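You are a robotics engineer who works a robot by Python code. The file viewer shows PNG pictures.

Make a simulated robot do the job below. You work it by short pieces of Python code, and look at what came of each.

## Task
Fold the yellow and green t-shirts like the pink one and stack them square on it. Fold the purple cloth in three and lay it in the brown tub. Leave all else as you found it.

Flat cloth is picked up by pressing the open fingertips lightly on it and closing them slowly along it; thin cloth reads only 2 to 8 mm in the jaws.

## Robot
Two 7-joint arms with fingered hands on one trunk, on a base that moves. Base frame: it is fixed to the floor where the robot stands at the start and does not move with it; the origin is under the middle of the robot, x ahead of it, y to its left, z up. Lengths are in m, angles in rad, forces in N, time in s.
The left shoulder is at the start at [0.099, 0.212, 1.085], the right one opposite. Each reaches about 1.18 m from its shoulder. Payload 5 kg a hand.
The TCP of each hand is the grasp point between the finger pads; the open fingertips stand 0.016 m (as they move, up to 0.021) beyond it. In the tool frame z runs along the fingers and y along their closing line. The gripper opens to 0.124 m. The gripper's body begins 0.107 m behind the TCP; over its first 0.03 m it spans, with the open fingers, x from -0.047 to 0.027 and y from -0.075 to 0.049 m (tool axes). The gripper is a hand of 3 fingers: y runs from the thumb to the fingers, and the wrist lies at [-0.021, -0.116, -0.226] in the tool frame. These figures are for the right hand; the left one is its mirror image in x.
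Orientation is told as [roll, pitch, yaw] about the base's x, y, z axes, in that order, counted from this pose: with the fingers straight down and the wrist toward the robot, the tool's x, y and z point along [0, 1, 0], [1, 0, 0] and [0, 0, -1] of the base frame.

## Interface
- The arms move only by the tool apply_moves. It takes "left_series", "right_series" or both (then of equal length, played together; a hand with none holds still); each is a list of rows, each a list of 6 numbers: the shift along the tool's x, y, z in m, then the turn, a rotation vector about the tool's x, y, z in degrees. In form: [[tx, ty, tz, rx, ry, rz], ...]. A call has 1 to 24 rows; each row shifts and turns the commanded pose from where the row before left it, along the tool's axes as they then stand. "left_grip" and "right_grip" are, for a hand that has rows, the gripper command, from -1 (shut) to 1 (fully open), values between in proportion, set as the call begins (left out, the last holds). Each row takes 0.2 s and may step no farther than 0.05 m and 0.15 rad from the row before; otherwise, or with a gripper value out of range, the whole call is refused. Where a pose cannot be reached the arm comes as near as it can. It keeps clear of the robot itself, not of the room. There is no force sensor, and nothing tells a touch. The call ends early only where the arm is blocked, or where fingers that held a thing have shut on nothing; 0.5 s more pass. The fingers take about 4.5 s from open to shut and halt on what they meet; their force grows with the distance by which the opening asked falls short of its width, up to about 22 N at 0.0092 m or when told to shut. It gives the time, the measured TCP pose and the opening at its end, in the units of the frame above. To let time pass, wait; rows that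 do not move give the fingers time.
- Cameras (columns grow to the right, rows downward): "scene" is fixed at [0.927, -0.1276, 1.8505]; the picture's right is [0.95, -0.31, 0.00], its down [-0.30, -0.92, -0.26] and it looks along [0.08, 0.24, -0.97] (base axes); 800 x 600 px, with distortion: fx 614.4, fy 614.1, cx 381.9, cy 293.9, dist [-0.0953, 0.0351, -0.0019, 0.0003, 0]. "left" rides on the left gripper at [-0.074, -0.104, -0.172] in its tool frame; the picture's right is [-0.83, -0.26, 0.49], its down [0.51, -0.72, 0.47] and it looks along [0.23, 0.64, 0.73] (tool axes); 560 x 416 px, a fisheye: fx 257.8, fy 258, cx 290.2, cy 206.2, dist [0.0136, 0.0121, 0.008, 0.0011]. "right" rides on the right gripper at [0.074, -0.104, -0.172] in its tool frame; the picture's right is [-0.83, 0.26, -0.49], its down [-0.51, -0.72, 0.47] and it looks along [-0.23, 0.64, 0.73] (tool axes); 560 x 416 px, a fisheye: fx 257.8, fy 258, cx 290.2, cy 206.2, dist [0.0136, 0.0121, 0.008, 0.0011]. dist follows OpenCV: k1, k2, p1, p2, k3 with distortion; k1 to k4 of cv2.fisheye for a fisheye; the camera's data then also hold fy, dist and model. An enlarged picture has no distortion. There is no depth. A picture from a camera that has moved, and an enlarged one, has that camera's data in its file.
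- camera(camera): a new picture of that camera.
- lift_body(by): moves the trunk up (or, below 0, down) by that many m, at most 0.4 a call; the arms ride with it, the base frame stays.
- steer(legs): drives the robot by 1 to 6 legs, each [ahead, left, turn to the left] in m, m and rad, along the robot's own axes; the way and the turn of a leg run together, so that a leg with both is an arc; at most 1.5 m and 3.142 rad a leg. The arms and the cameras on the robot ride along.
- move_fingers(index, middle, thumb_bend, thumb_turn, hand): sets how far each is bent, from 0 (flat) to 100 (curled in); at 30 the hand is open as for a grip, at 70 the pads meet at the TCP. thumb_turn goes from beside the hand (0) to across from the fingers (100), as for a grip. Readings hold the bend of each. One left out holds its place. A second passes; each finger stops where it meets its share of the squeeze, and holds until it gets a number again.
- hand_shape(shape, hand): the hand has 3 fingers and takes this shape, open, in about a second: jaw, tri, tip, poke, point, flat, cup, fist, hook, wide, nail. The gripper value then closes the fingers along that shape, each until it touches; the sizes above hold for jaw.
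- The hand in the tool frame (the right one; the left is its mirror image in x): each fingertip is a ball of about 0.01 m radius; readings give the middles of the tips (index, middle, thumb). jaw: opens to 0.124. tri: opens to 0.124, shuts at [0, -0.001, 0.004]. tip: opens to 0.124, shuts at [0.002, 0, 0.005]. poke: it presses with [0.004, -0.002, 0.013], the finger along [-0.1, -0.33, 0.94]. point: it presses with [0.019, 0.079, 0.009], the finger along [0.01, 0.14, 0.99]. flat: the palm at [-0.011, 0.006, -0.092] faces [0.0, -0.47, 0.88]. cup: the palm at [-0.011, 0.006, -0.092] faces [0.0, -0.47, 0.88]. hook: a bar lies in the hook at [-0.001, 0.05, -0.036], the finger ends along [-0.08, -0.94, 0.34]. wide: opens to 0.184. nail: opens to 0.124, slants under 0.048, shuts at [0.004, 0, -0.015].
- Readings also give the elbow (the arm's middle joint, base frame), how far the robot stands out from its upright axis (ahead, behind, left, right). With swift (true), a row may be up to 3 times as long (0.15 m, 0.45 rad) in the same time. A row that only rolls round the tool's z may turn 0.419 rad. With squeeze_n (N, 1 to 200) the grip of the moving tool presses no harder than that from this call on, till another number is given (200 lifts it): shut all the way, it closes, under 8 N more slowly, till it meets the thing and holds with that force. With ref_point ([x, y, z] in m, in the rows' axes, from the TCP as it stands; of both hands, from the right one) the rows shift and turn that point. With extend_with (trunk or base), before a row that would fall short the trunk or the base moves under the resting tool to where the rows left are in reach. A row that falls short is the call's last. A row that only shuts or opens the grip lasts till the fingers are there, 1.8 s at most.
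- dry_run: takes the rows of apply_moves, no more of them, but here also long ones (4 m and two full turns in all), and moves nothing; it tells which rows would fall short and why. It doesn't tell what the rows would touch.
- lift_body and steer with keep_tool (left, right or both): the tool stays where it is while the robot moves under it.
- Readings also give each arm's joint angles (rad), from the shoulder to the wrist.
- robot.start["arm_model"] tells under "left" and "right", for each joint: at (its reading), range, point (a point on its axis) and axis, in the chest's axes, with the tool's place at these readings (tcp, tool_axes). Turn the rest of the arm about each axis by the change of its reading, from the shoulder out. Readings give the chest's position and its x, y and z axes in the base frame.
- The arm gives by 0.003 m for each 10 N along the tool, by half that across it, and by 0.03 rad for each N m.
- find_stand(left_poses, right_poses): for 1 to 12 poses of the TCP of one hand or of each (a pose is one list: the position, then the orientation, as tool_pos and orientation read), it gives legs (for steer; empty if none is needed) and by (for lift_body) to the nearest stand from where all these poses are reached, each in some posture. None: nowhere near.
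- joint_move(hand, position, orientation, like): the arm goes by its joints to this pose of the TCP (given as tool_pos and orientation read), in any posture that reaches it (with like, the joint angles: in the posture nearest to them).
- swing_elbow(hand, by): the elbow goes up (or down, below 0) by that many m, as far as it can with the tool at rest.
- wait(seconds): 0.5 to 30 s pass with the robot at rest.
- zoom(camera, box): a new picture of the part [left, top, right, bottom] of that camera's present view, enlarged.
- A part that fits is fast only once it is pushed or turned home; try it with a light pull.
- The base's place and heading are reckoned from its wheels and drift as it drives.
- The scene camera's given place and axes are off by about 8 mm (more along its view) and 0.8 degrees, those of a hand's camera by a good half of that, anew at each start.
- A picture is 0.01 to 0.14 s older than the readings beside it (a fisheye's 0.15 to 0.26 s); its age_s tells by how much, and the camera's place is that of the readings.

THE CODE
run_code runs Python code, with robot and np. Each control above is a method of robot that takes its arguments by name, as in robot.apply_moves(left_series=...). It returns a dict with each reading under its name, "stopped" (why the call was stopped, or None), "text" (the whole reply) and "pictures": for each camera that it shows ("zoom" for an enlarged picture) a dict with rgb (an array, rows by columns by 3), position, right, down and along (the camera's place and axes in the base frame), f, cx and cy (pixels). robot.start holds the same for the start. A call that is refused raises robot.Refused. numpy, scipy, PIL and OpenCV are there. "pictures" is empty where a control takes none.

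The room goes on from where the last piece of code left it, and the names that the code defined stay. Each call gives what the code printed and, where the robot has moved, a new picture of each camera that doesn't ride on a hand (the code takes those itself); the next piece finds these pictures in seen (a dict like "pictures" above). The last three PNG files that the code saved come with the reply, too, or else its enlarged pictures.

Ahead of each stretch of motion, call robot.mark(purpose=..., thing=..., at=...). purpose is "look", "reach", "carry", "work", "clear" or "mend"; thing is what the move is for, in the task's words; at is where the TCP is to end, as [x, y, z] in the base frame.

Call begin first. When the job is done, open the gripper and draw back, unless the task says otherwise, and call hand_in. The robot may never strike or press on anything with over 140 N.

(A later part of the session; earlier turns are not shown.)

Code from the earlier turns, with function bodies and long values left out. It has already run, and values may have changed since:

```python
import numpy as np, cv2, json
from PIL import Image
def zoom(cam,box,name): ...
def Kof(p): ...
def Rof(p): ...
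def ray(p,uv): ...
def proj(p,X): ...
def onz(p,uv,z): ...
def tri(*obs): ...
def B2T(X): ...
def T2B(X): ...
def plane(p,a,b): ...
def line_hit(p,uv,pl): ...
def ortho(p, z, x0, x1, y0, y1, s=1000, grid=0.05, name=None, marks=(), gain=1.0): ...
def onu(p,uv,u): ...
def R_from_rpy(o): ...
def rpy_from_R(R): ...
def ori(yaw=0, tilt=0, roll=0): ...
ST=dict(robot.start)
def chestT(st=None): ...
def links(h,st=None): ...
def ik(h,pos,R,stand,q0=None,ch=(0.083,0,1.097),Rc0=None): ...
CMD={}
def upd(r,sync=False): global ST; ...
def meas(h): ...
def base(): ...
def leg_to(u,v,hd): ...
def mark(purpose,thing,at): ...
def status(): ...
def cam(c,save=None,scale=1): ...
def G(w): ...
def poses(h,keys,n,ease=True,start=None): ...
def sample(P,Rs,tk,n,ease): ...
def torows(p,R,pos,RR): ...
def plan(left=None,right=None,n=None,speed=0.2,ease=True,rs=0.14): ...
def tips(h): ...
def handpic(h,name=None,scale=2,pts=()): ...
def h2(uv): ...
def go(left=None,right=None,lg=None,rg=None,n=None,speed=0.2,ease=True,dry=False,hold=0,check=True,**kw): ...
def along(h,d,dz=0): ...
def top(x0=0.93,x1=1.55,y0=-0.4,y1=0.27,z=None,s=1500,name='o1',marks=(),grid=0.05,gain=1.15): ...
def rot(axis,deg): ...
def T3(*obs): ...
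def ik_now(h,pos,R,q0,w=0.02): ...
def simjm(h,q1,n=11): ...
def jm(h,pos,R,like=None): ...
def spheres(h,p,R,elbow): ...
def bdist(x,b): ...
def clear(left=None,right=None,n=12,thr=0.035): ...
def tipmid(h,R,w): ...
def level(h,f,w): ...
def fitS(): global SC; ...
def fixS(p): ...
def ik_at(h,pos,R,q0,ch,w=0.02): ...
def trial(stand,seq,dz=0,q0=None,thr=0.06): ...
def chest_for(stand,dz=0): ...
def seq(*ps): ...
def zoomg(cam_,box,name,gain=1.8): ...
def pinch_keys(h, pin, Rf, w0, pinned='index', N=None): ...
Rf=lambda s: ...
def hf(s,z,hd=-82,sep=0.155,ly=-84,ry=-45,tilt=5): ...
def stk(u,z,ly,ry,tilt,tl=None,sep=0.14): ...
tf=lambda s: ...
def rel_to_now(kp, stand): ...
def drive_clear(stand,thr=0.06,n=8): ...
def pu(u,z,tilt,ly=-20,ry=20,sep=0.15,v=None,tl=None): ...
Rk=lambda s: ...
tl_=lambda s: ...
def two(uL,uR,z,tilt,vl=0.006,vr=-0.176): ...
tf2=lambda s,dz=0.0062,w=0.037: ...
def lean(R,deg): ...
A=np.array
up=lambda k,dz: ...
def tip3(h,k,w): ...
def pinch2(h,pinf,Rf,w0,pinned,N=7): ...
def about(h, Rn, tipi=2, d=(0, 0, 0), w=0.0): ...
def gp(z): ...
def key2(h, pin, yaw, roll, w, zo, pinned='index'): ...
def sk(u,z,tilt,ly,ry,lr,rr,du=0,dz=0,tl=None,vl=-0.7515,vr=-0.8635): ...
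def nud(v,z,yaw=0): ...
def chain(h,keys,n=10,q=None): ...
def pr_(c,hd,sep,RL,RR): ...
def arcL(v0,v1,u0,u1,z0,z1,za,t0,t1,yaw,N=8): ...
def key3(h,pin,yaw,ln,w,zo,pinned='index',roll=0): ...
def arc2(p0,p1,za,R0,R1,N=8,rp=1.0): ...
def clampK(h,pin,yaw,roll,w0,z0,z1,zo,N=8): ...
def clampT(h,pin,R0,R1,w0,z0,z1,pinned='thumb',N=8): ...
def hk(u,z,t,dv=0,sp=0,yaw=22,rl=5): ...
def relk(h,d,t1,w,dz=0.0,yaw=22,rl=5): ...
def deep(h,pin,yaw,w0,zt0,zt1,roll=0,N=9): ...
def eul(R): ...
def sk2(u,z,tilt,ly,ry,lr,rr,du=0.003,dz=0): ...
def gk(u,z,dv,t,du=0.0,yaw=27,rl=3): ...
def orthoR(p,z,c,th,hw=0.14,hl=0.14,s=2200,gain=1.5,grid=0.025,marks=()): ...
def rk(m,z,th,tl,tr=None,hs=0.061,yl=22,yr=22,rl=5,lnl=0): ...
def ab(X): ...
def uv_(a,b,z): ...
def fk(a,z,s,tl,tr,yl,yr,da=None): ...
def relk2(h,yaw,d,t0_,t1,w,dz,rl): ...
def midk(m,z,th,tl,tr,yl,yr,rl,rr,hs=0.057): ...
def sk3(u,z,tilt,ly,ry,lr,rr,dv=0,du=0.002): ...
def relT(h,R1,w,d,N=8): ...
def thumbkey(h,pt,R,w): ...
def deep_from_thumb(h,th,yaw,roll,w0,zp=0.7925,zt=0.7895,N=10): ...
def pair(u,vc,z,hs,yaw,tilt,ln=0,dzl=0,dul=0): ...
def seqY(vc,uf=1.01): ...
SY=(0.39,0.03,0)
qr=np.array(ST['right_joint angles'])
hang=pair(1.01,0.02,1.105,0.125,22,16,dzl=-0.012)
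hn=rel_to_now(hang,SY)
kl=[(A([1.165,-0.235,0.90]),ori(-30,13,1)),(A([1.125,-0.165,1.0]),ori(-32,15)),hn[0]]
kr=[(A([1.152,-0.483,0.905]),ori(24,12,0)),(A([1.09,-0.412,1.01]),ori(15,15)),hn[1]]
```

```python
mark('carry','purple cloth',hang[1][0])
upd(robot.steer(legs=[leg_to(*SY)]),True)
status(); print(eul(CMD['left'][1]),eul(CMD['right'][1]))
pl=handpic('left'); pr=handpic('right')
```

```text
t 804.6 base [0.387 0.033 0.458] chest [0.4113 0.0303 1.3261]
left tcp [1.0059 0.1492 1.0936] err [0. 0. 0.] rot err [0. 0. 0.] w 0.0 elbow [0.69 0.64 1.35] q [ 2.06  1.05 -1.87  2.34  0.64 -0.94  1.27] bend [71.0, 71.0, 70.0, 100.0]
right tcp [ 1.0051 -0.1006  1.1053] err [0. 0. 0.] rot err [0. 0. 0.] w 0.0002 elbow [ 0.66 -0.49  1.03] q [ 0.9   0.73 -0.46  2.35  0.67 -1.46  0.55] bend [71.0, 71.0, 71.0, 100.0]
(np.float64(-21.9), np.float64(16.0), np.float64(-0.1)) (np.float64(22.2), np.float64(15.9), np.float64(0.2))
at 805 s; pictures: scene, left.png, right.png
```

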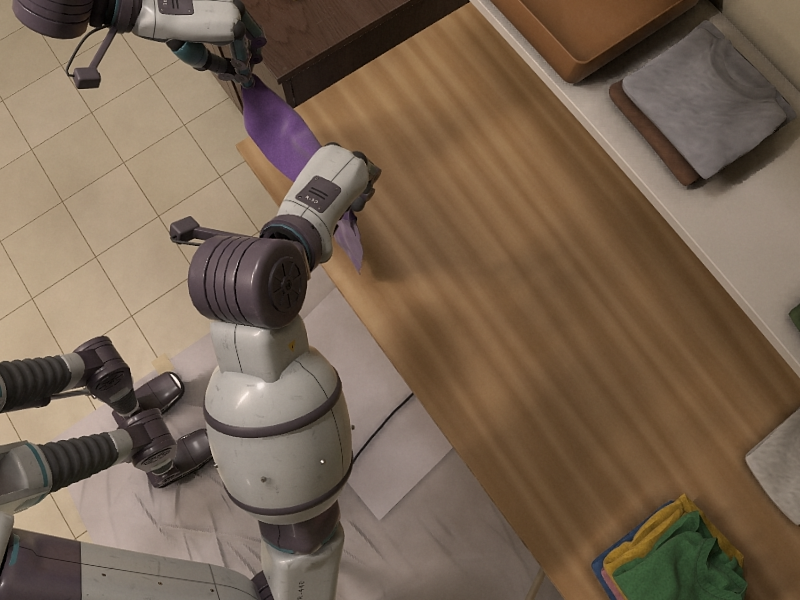

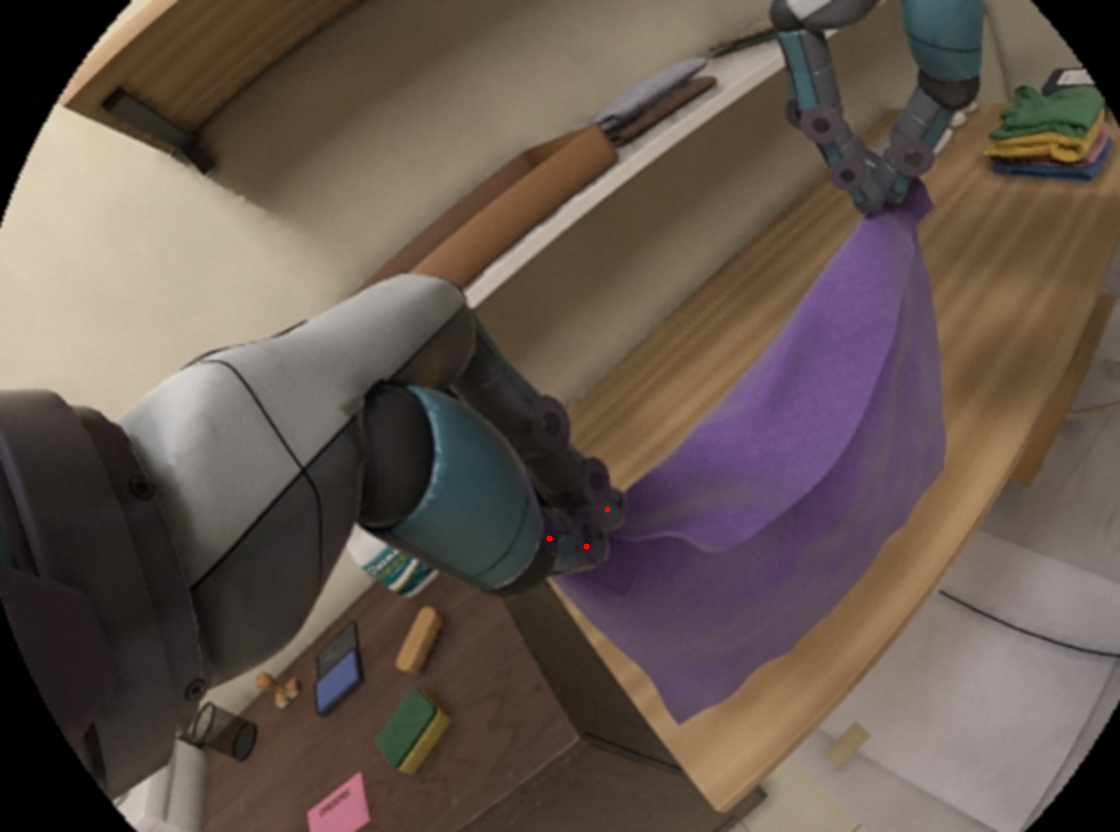

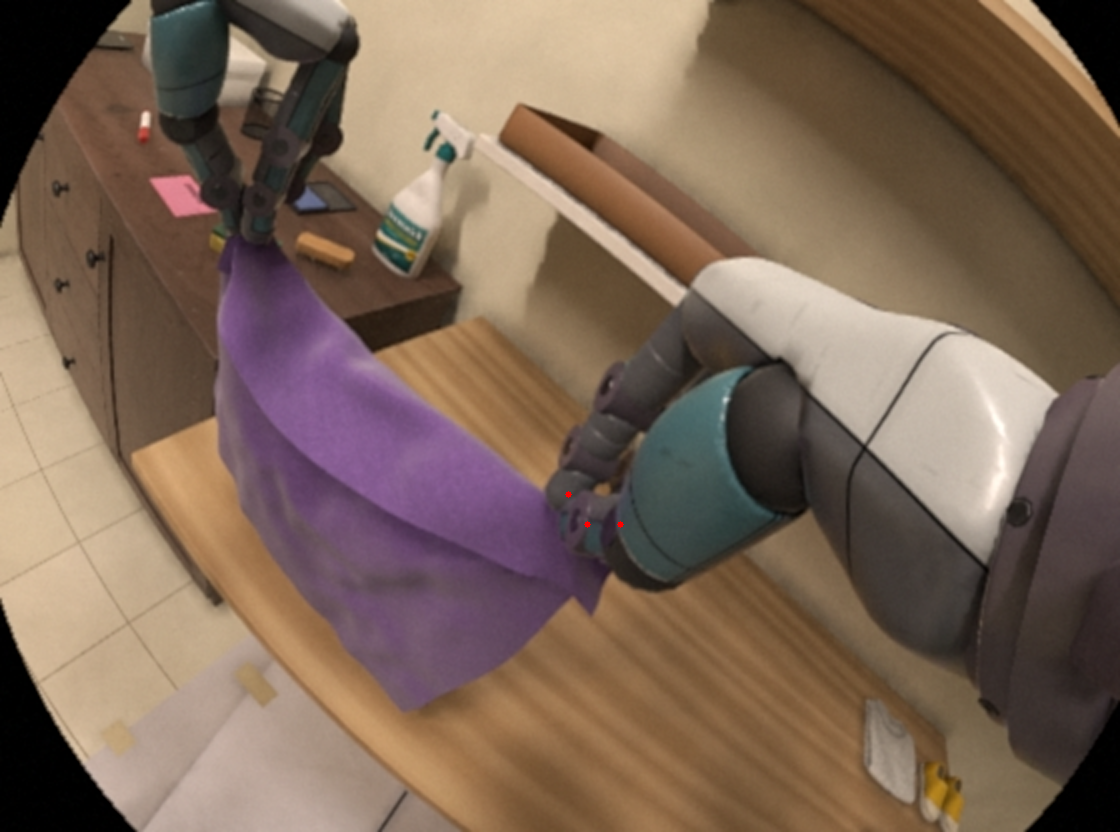

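```python
print(T3((pl,(340,360.5)),(pr,(109.5,222.5))))
print(T3((pl,(472,232.5)),(pr,(204,355))))
print('table corner',T3((pl,(361,404)),(pr,(65.5,229))),B2T(onz(pl,(361,404),0.78)),B2T(onz(pr,(65.5,229),0.78)))
ol=ortho(pl,0.78,0.9,1.4,-0.25,0.3,s=1200,gain=1.2); orr=ortho(pr,0.78,0.9,1.4,-0.25,0.3,s=1200,gain=1.2)
Image.fromarray(np.hstack([ol,orr])).save('o2.png')
```

```text
(array([1.0764, 0.2323, 0.7338]), [0.0039, 0.0039])
(array([ 1.0223, -0.1189,  0.792 ]), [0.0064, 0.0064])
table corner (array([0.9701, 0.2461, 0.7592]), [0.0035, 0.0035]) [[0.968  0.2416 0.78  ]] [[0.9611 0.2309 0.78  ]]
at 805 s; pictures: o2.png
```

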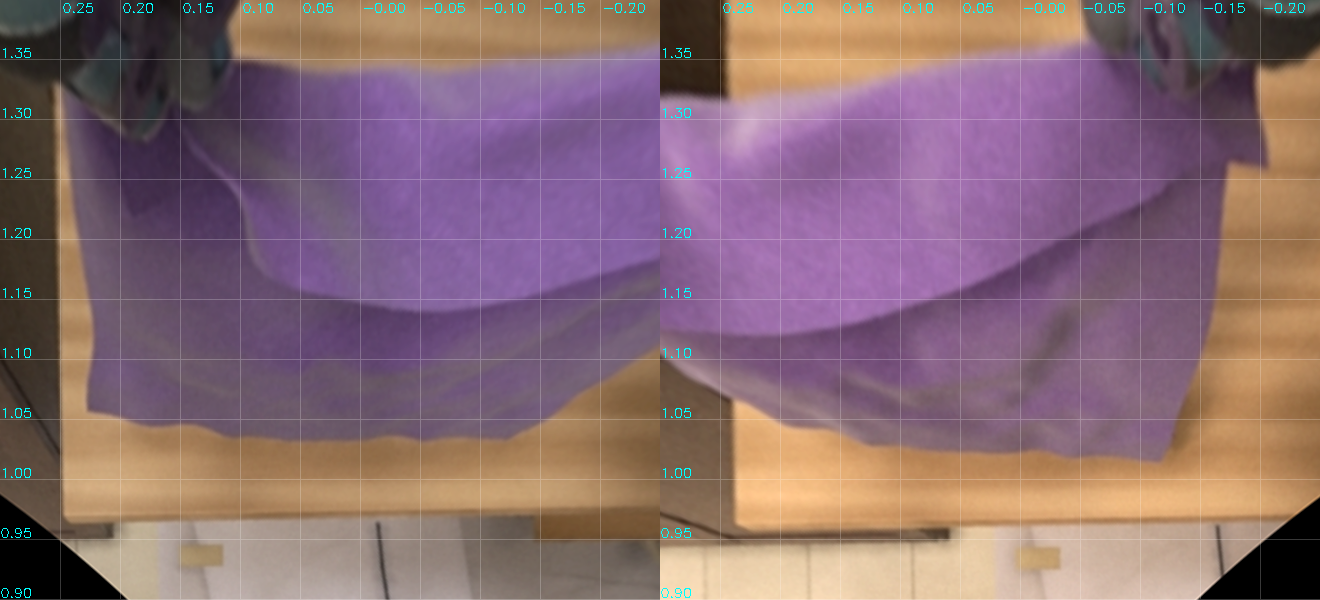

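```python
ps=fixS(robot.zoom(camera='scene',box=[230,60,400,290])['pictures']['zoom']); Image.fromarray(ps['rgb']).save('z1.png'); print(ps['rgb'].shape)
for z in (0.80,0.81,0.82,0.83,0.84,0.85,0.86):
    a_=B2T(onz(pl,(340,360.5),z))[0]; b_=B2T(onz(pl,(472,232.5),z))[0]; c_=B2T(onz(pr,(204,355),z))[0]
    print(z,a_.round(3),b_.round(3),c_.round(3))
zl=zoomg('left',[260,150,500,380],'z2',1.5); zr=zoomg('right',[80,130,320,370],'z3',1.5)
```

```text
(602, 800, 3)
0.8 [1.049 0.22  0.8  ] [ 1.026 -0.115  0.8  ] [ 1.012 -0.119  0.8  ]
0.81 [1.044 0.218 0.81 ] [ 1.022 -0.109  0.81 ] [ 1.008 -0.118  0.81 ]
0.82 [1.04  0.216 0.82 ] [ 1.017 -0.103  0.82 ] [ 1.005 -0.117  0.82 ]
0.83 [1.035 0.214 0.83 ] [ 1.013 -0.098  0.83 ] [ 1.001 -0.117  0.83 ]
0.84 [1.03  0.212 0.84 ] [ 1.009 -0.092  0.84 ] [ 0.997 -0.116  0.84 ]
0.85 [1.025 0.21  0.85 ] [ 1.005 -0.086  0.85 ] [ 0.993 -0.115  0.85 ]
0.86 [1.02  0.208 0.86 ] [ 1.   -0.08  0.86] [ 0.989 -0.115  0.86 ]
at 807 s; pictures: z1.png, z2.png, z3.png
```

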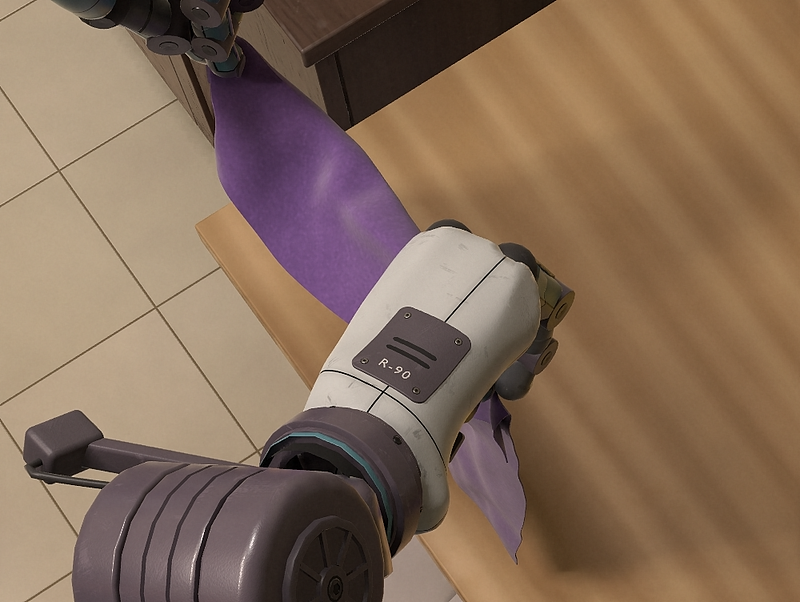

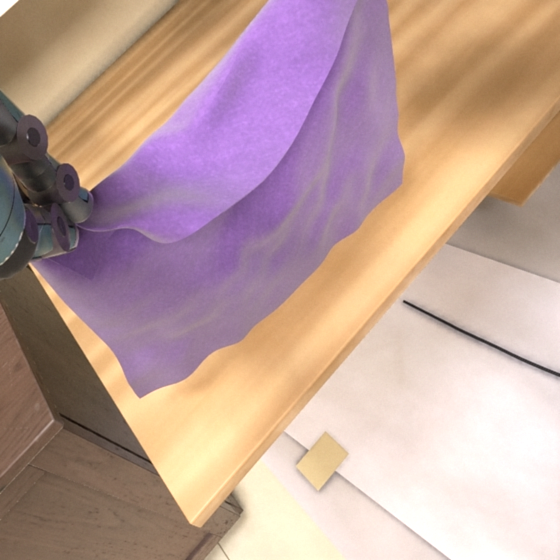

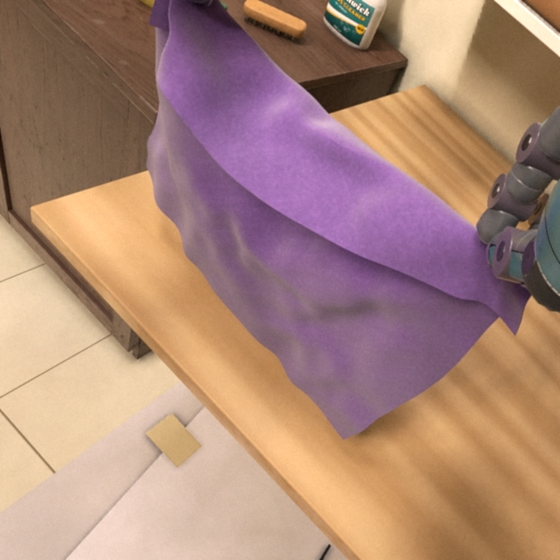

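```python
wp=[(1.012,1.098,-0.032),(1.033,1.072,-0.034),(1.085,1.028,-0.033),(1.152,0.965,-0.032),(1.215,0.905,-0.031)]
kl=[];kr=[]
for i,(u,z,d) in enumerate(wp):
    vc=0.012 if i else 0.018
    L_,R_=pair(u,vc,z,0.1275 if i else 0.126,22,16-1.2*i,dzl=d,dul=-0.002*i)
    kl.append(L_); kr.append(R_)
clear(kl,kr); mark('work','purple cloth',kr[-1][0])
go(kl,kr,speed=0.09)
status(); pl=handpic('left'); pr=handpic('right')
ol=ortho(pl,0.781,0.95,1.35,-0.2,0.25,s=1500,gain=1.3); orr=ortho(pr,0.781,0.95,1.35,-0.2,0.25,s=1500,gain=1.3)
Image.fromarray(np.hstack([ol,orr])).save('o2.png')
```

```text
left end q [ 1.79  0.7  -1.95  1.62  0.57 -0.56  1.21] elbow [0.81 0.52 1.27]
right end q [ 0.96  0.54 -0.61  1.64  0.62 -1.04  0.22] elbow [ 0.7  -0.41  1.  ]
clear N 12 {}
t 811.1 base [0.387 0.033 0.458] chest [0.4119 0.0293 1.3261]
left tcp [1.2071 0.1383 0.8741] err [ 0.0001 -0.0012  0.0001] rot err [ 0.002  0.001 -0.004] w 0.0 elbow [0.81 0.52 1.27] q [ 1.79  0.7  -1.96  1.62  0.58 -0.56  1.21] bend [71.0, 71.0, 70.0, 100.0]
right tcp [ 1.2152 -0.1166  0.9047] err [ 0.0002 -0.0011 -0.0003] rot err [ 0.004 -0.002 -0.002] w 0.0002 elbow [ 0.7  -0.41  1.  ] q [ 0.95  0.54 -0.6   1.64  0.62 -1.04  0.22] bend [71.0, 71.0, 71.0, 100.0]
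at 811 s; pictures: scene, left.png, right.png, o2.png
```

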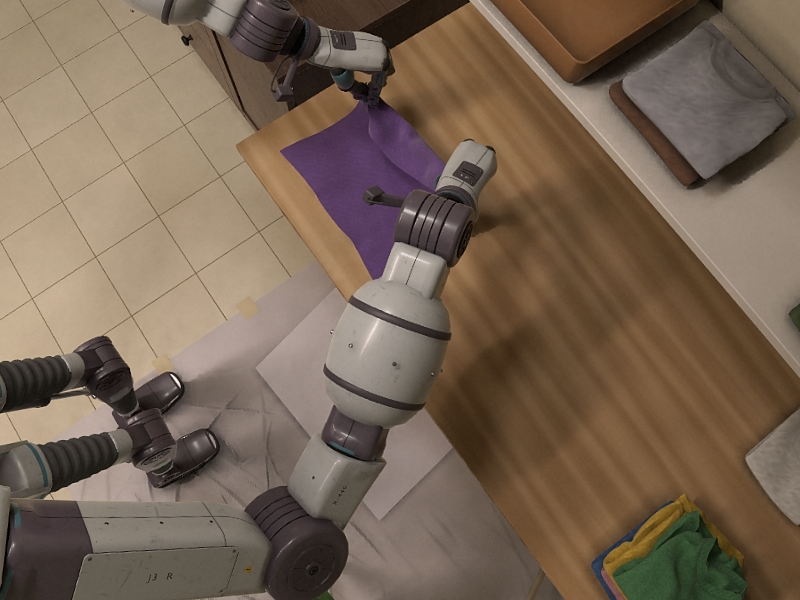

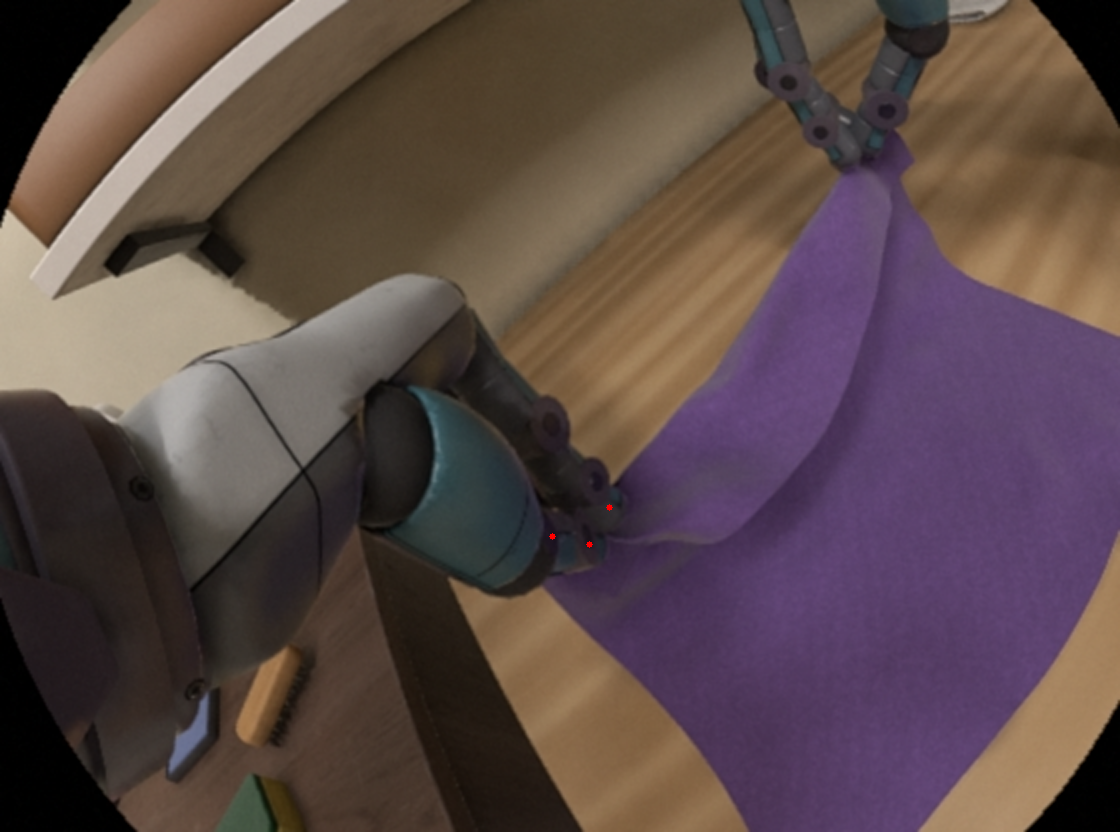

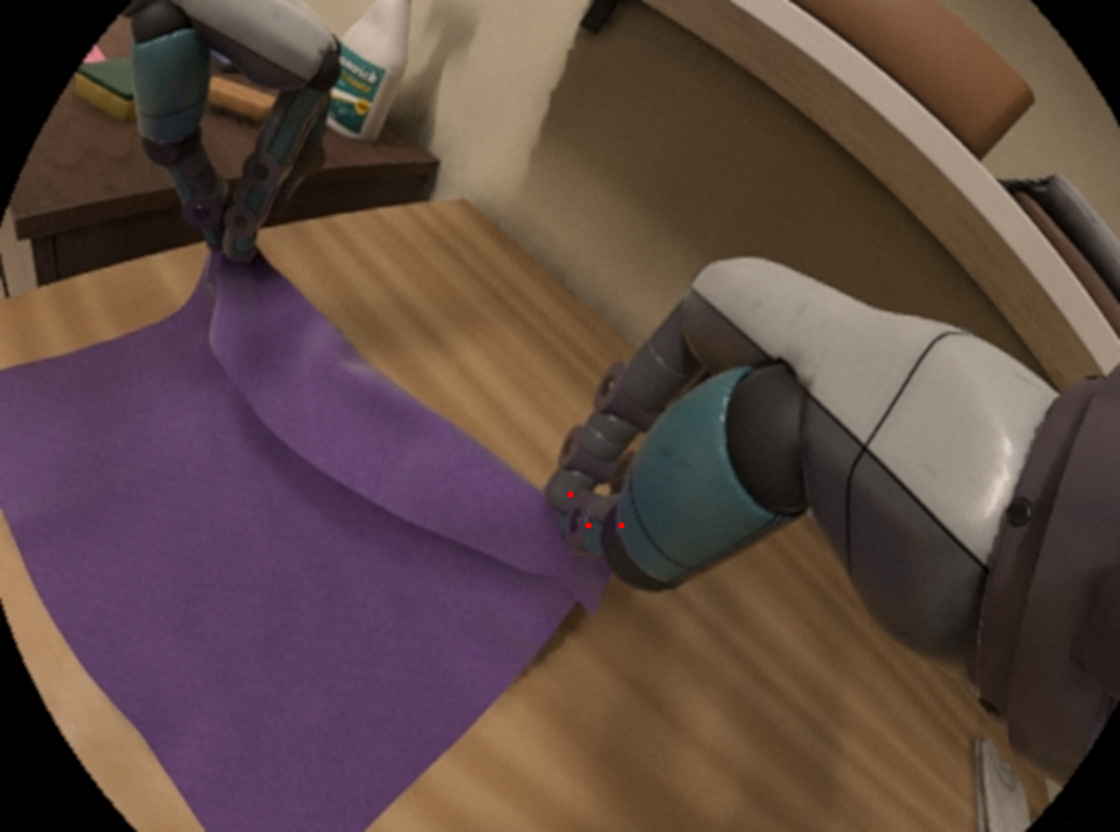

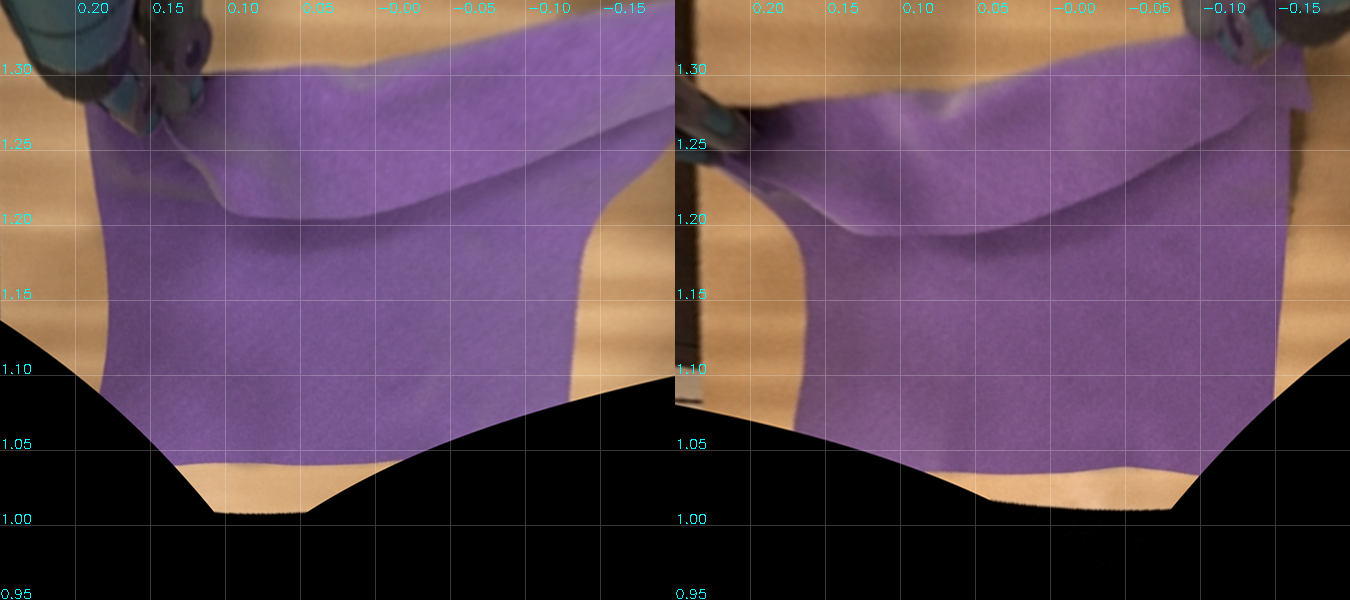

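```python
kl=[(A([1.222,0.140,0.850]),ori(-22,8)),(A([1.222,0.141,0.826]),ori(-20,5))]
kr=[(A([1.213,-0.117,0.870]),ori(22,8)),(A([1.197,-0.118,0.832]),ori(20,5))]
clear(kl,kr); mark('work','purple cloth',kr[-1][0])
go(kl,kr,speed=0.05)
status(); pl=handpic('left'); pr=handpic('right')
ol=ortho(pl,0.784,1.0,1.35,-0.2,0.25,s=1500,gain=1.3); orr=ortho(pr,0.784,1.0,1.35,-0.2,0.25,s=1500,gain=1.3)
ps=top(1.0,1.35,-0.2,0.25,z=0.784,s=1500,gain=1.5)
Image.fromarray(np.vstack([np.hstack([ol,orr]),np.hstack([np.array(Image.open('o1.png'))]*2)])).save('o2.png')
Image.open('left.png').save('left.png');Image.open('right.png').save('right.png')
```

```text
left end q [ 1.8   0.6  -2.03  1.48  0.75 -0.53  1.14] elbow [0.84 0.49 1.26]
right end q [ 0.92  0.51 -0.64  1.57  0.58 -1.06  0.24] elbow [ 0.69 -0.4   0.98]
clear N 12 {}
t 813.5 base [0.387 0.033 0.458] chest [0.4123 0.0294 1.3262]
left tcp [1.2223 0.1408 0.8255] err [ 0.0003 -0.0002 -0.0005] rot err [-0.001 -0.002  0.004] w 0.0 elbow [0.84 0.49 1.26] q [ 1.79  0.6  -2.03  1.48  0.74 -0.53  1.14] bend [71.0, 71.0, 70.0, 100.0]
right tcp [ 1.1976 -0.119   0.8317] err [ 0.0006 -0.001  -0.0003] rot err [-0.003  0.001 -0.001] w 0.0002 elbow [ 0.7  -0.4   0.98] q [ 0.92  0.51 -0.64  1.57  0.58 -1.07  0.24] bend [71.0, 71.0, 71.0, 100.0]
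at 814 s; pictures: scene, o2.png, left.png, right.png
```

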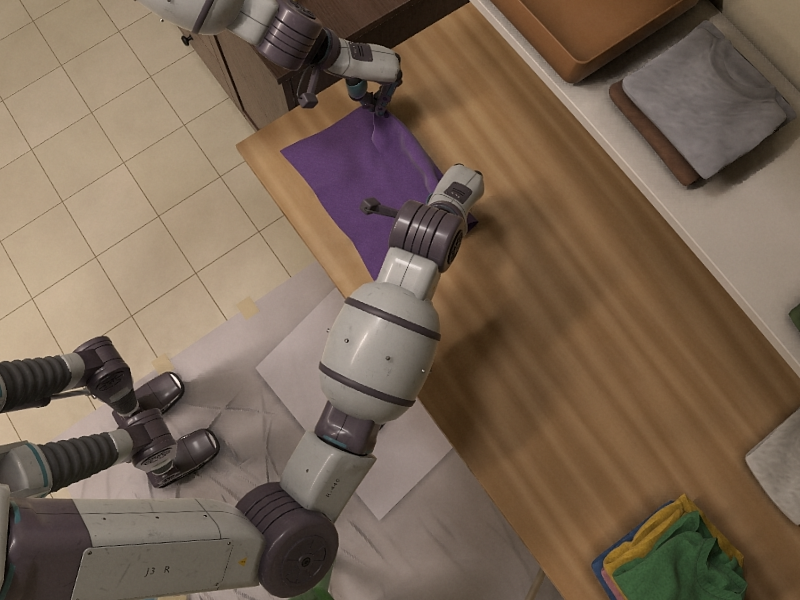

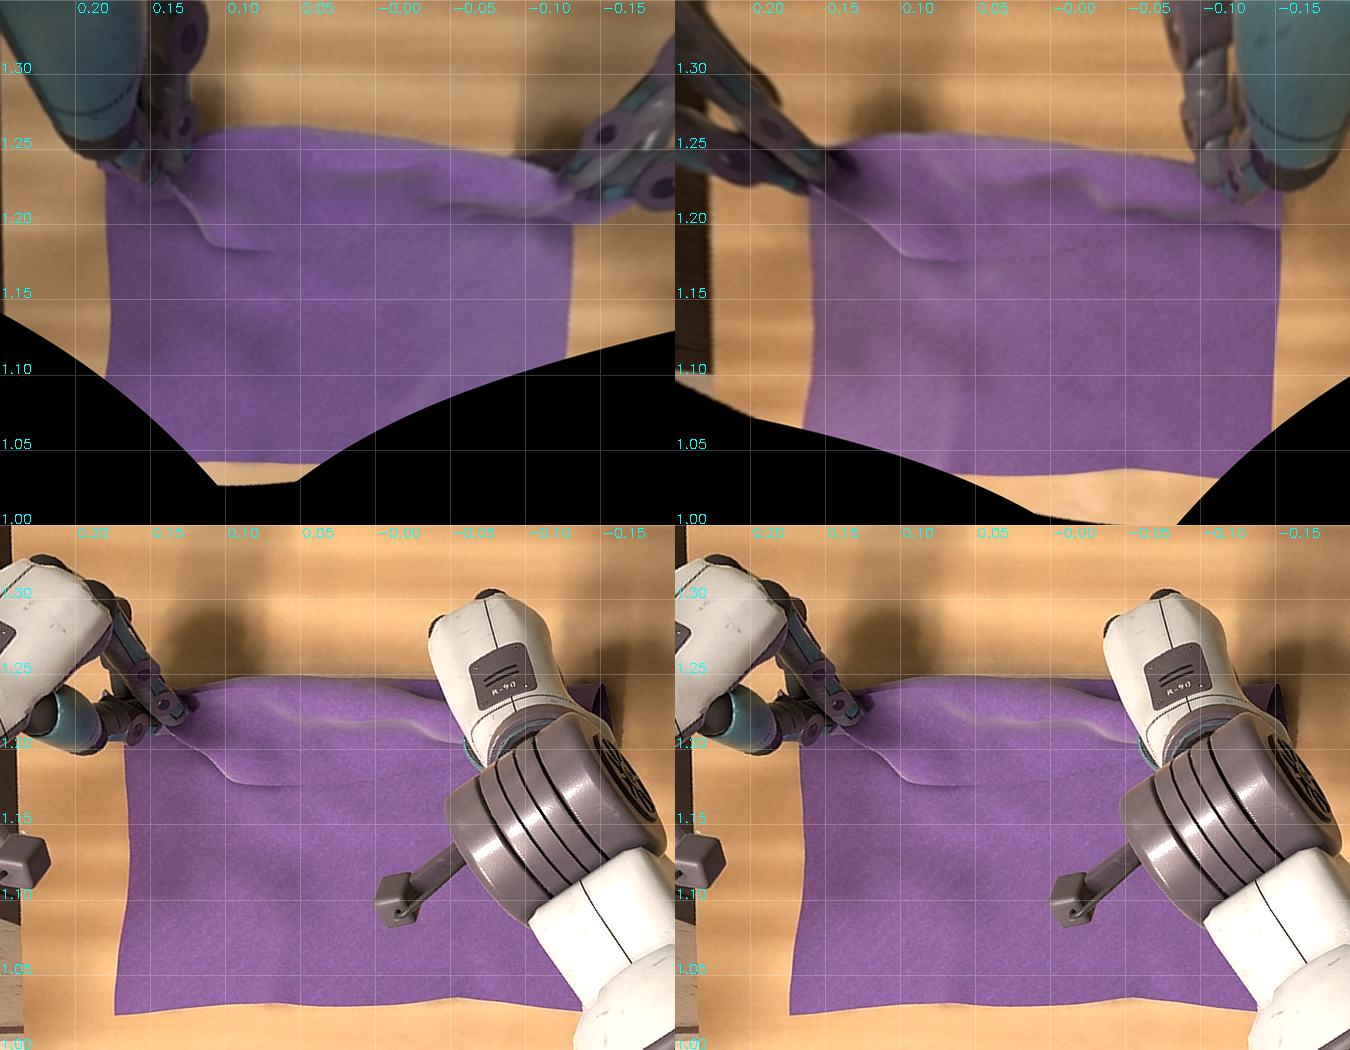

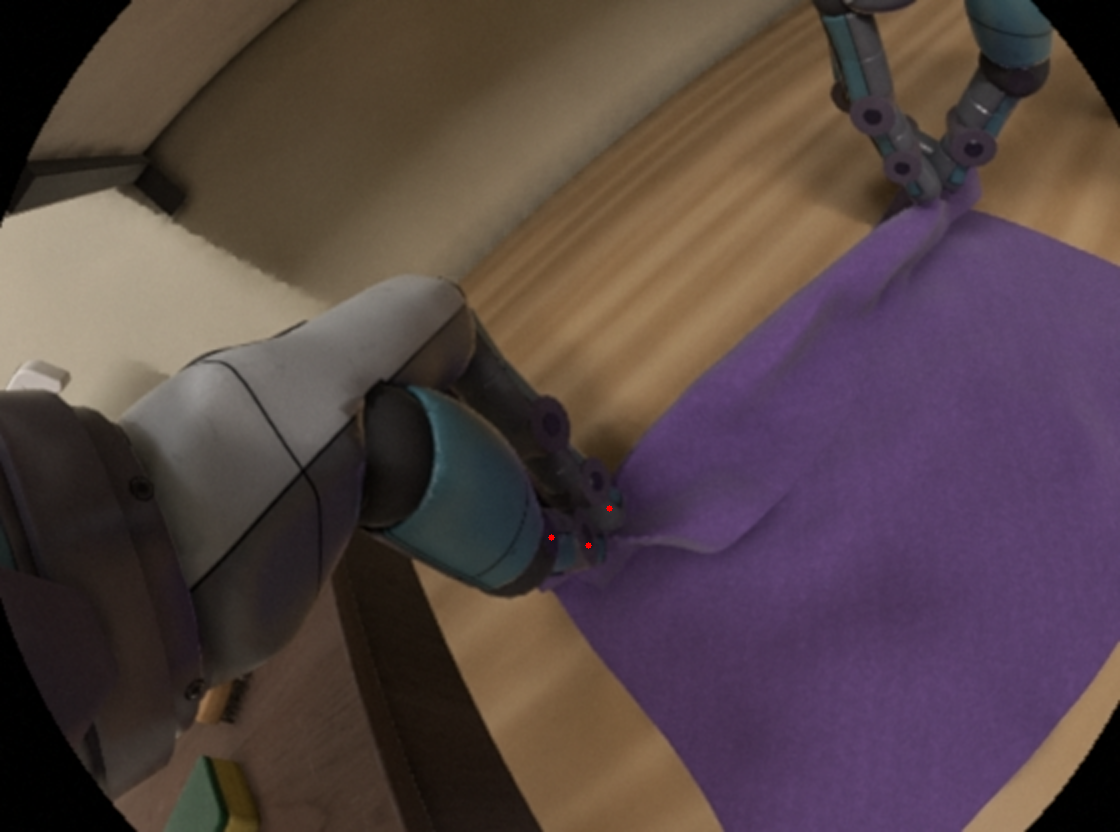

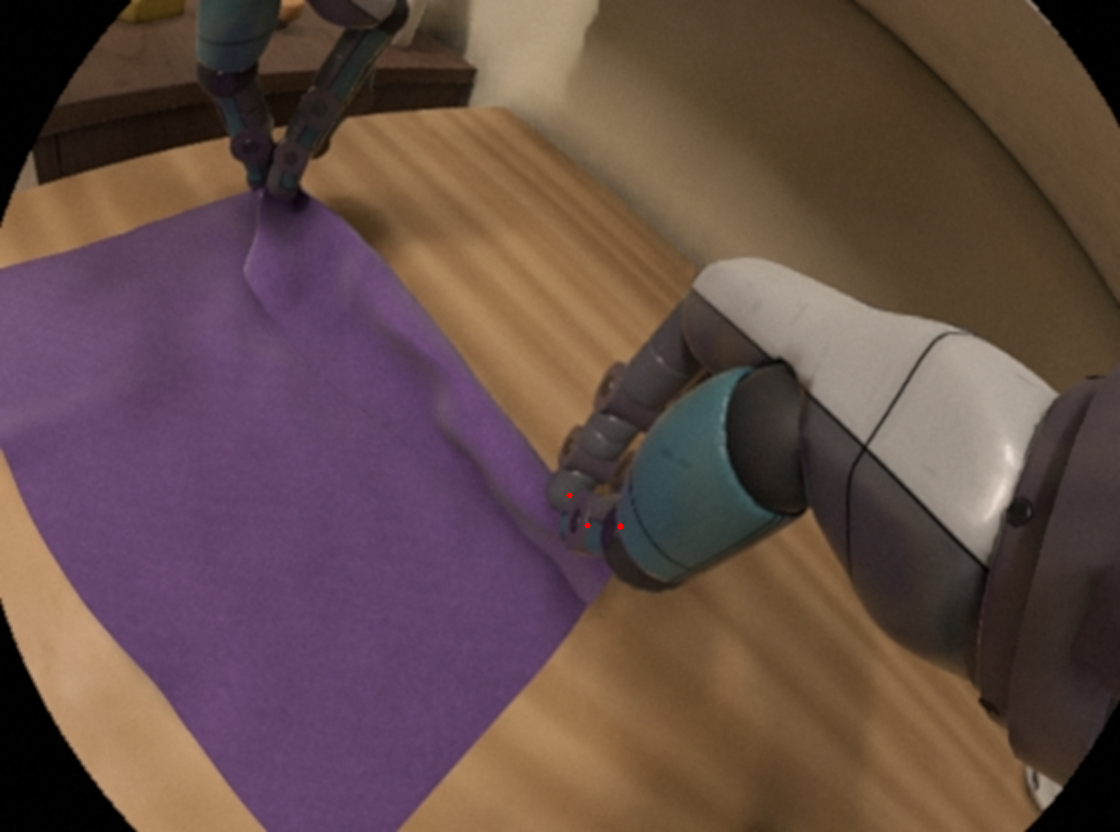

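```python
zl=zoomg('left',[360,50,540,220],'z1',1.9); zr=zoomg('right',[80,70,240,230],'z2',1.9)
zl2=zoomg('left',[250,190,430,340],'z3',1.9); zr2=zoomg('right',[180,170,340,330],'z4',1.9)
ims=[np.array(Image.open(n+'.png').resize((700,700))) for n in('z1','z2','z3','z4')]
Image.fromarray(np.vstack([np.hstack(ims[:2]),np.hstack(ims[2:])])).save('z5.png')
zoomg('scene',[340,80,500,250],'z6',2.0); Image.open('z5.png').save('z5.png'); Image.open('z1.png').save('z1.png')
```

```text
at 814 s; pictures: z6.png, z5.png, z1.png
```

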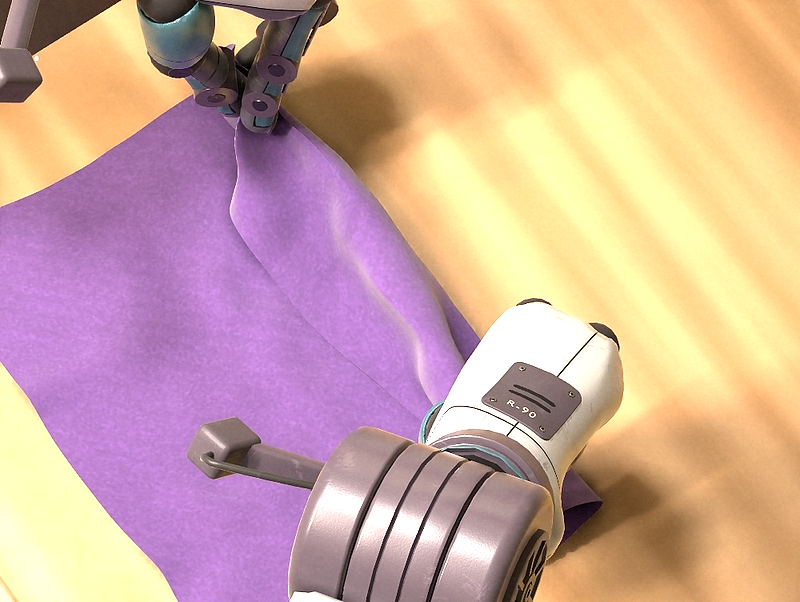

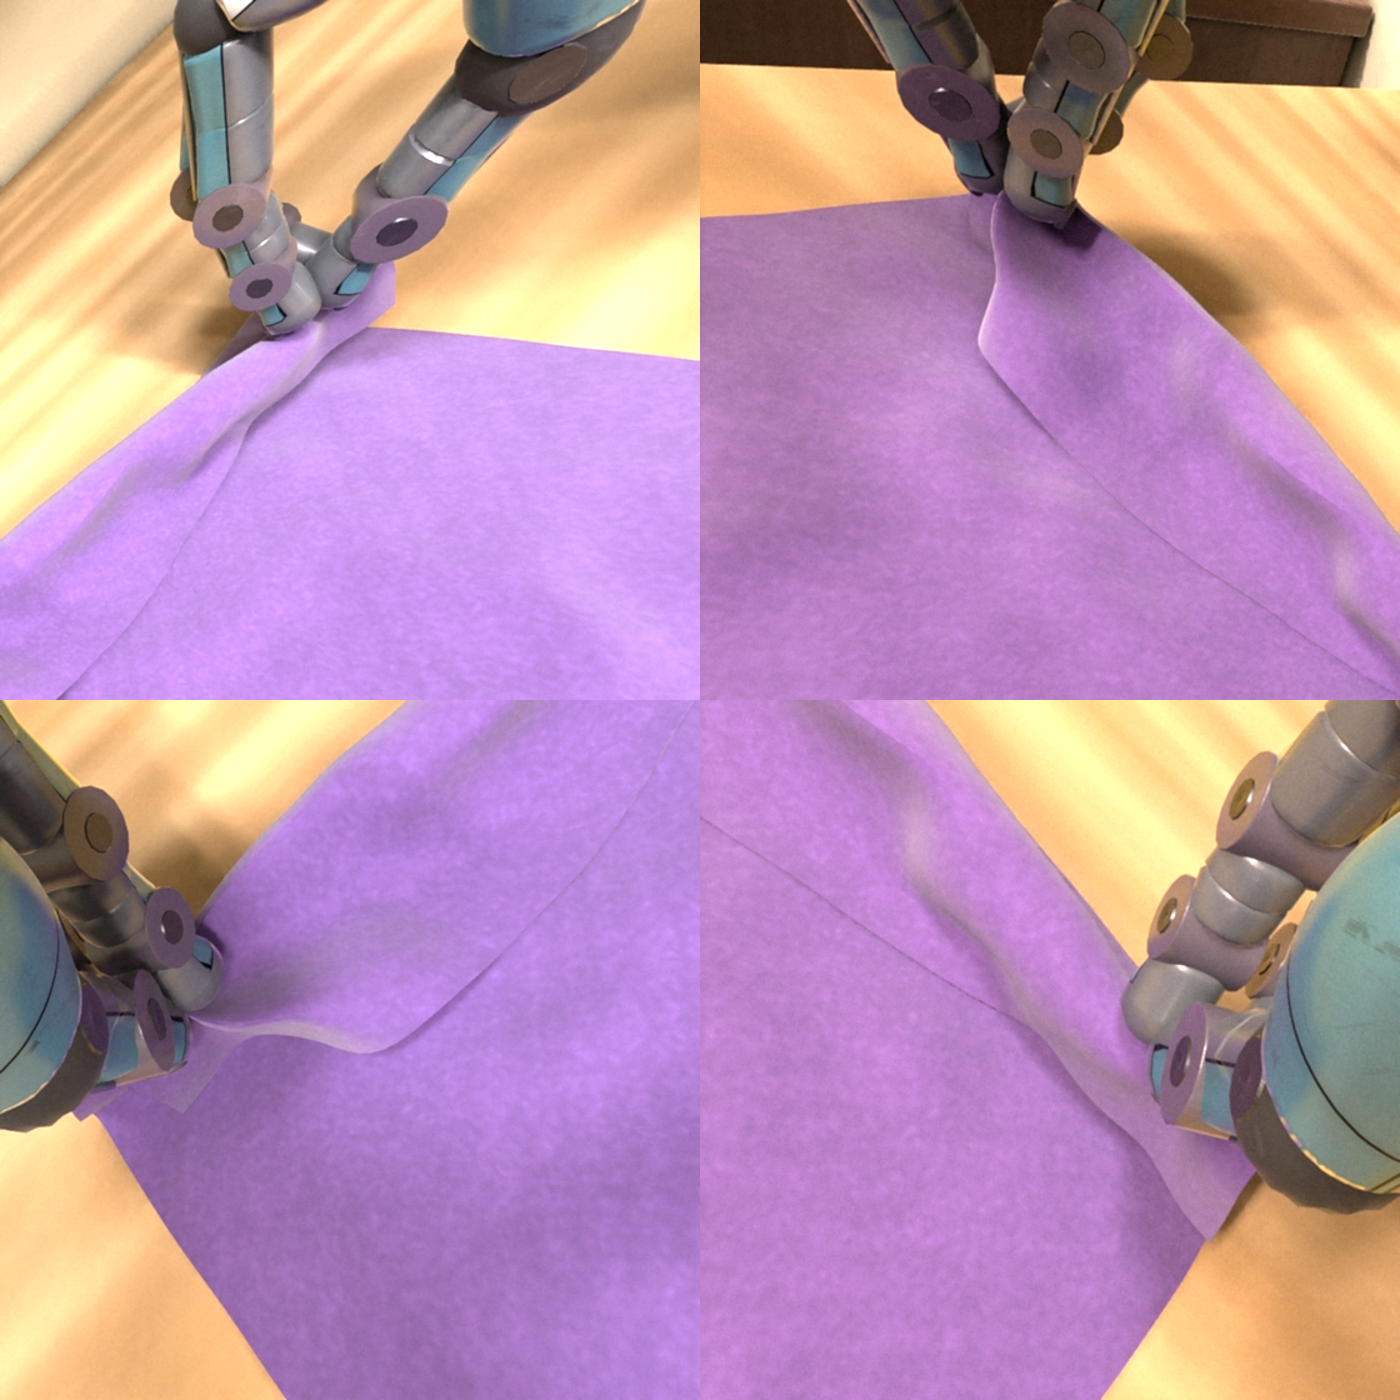

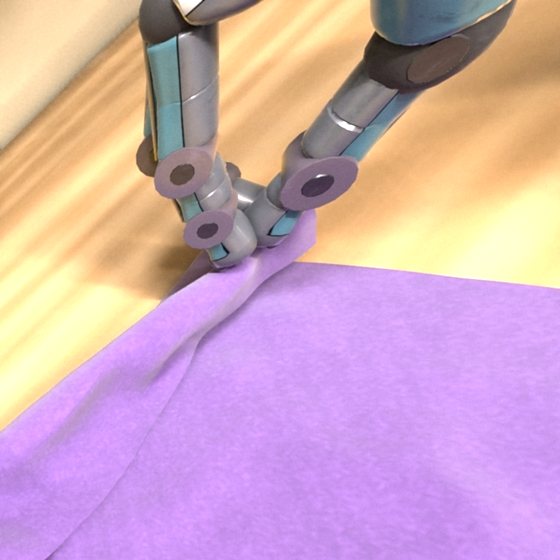

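```python
kl=[(A([1.212,0.141,0.858]),ori(-20,3)),(A([1.185,0.142,0.866]),ori(-20,1)),(A([1.168,0.142,0.848]),ori(-20,0)),(A([1.176,0.142,0.820]),ori(-20,2))]
kr=[(A([1.197,-0.119,0.872]),ori(18,3)),(A([1.175,-0.120,0.884]),ori(16,1)),(A([1.160,-0.120,0.862]),ori(14,0)),(A([1.166,-0.120,0.824]),ori(14,2))]
clear(kl,kr); mark('work','purple cloth',kr[-1][0])
go(kl,kr,speed=0.06)
status(); pl=handpic('left'); pr=handpic('right')
def views(z=0.784,x0=1.0,x1=1.32,y0=-0.2,y1=0.25):
    ol=ortho(pl,z,x0,x1,y0,y1,s=1500,gain=1.6); orr=ortho(pr,z,x0,x1,y0,y1,s=1500,gain=1.6)
    ps=top(x0,x1,y0,y1,z=z,s=3000,gain=1.8)
    o=np.array(Image.open('o1.png')); h_=np.hstack([ol,orr])
    Image.fromarray(np.vstack([h_[:,:o.shape[1]],o[:,:h_.shape[1]]])).save('o2.png')
    Image.open('left.png').save('left.png');Image.open('right.png').save('right.png'); return ps
ps=views()
```

```text
left end q [ 1.81  0.64 -2.05  1.59  0.74 -0.6   1.17] elbow [0.83 0.5  1.27]
right end q [ 0.87  0.52 -0.63  1.65  0.48 -1.16  0.39] elbow [ 0.68 -0.4   0.97]
clear N 12 {}
t 816.6 base [0.387 0.033 0.458] chest [0.412  0.0294 1.3266]
left tcp [1.1765 0.1413 0.8199] err [ 0.0005 -0.0007 -0.0001] rot err [-0.003  0.003  0.001] w 0.0 elbow [0.83 0.5  1.27] q [ 1.81  0.63 -2.06  1.59  0.74 -0.59  1.18] bend [71.0, 71.0, 70.0, 100.0]
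right tcp [ 1.1668 -0.1203  0.8237] err [ 0.0008 -0.0003 -0.0003] rot err [-0.001 -0.003  0.002] w 0.0002 elbow [ 0.68 -0.4   0.97] q [ 0.88  0.52 -0.64  1.65  0.48 -1.16  0.39] bend [71.0, 71.0, 71.0, 100.0]
at 817 s; pictures: scene, o2.png, left.png, right.png
```

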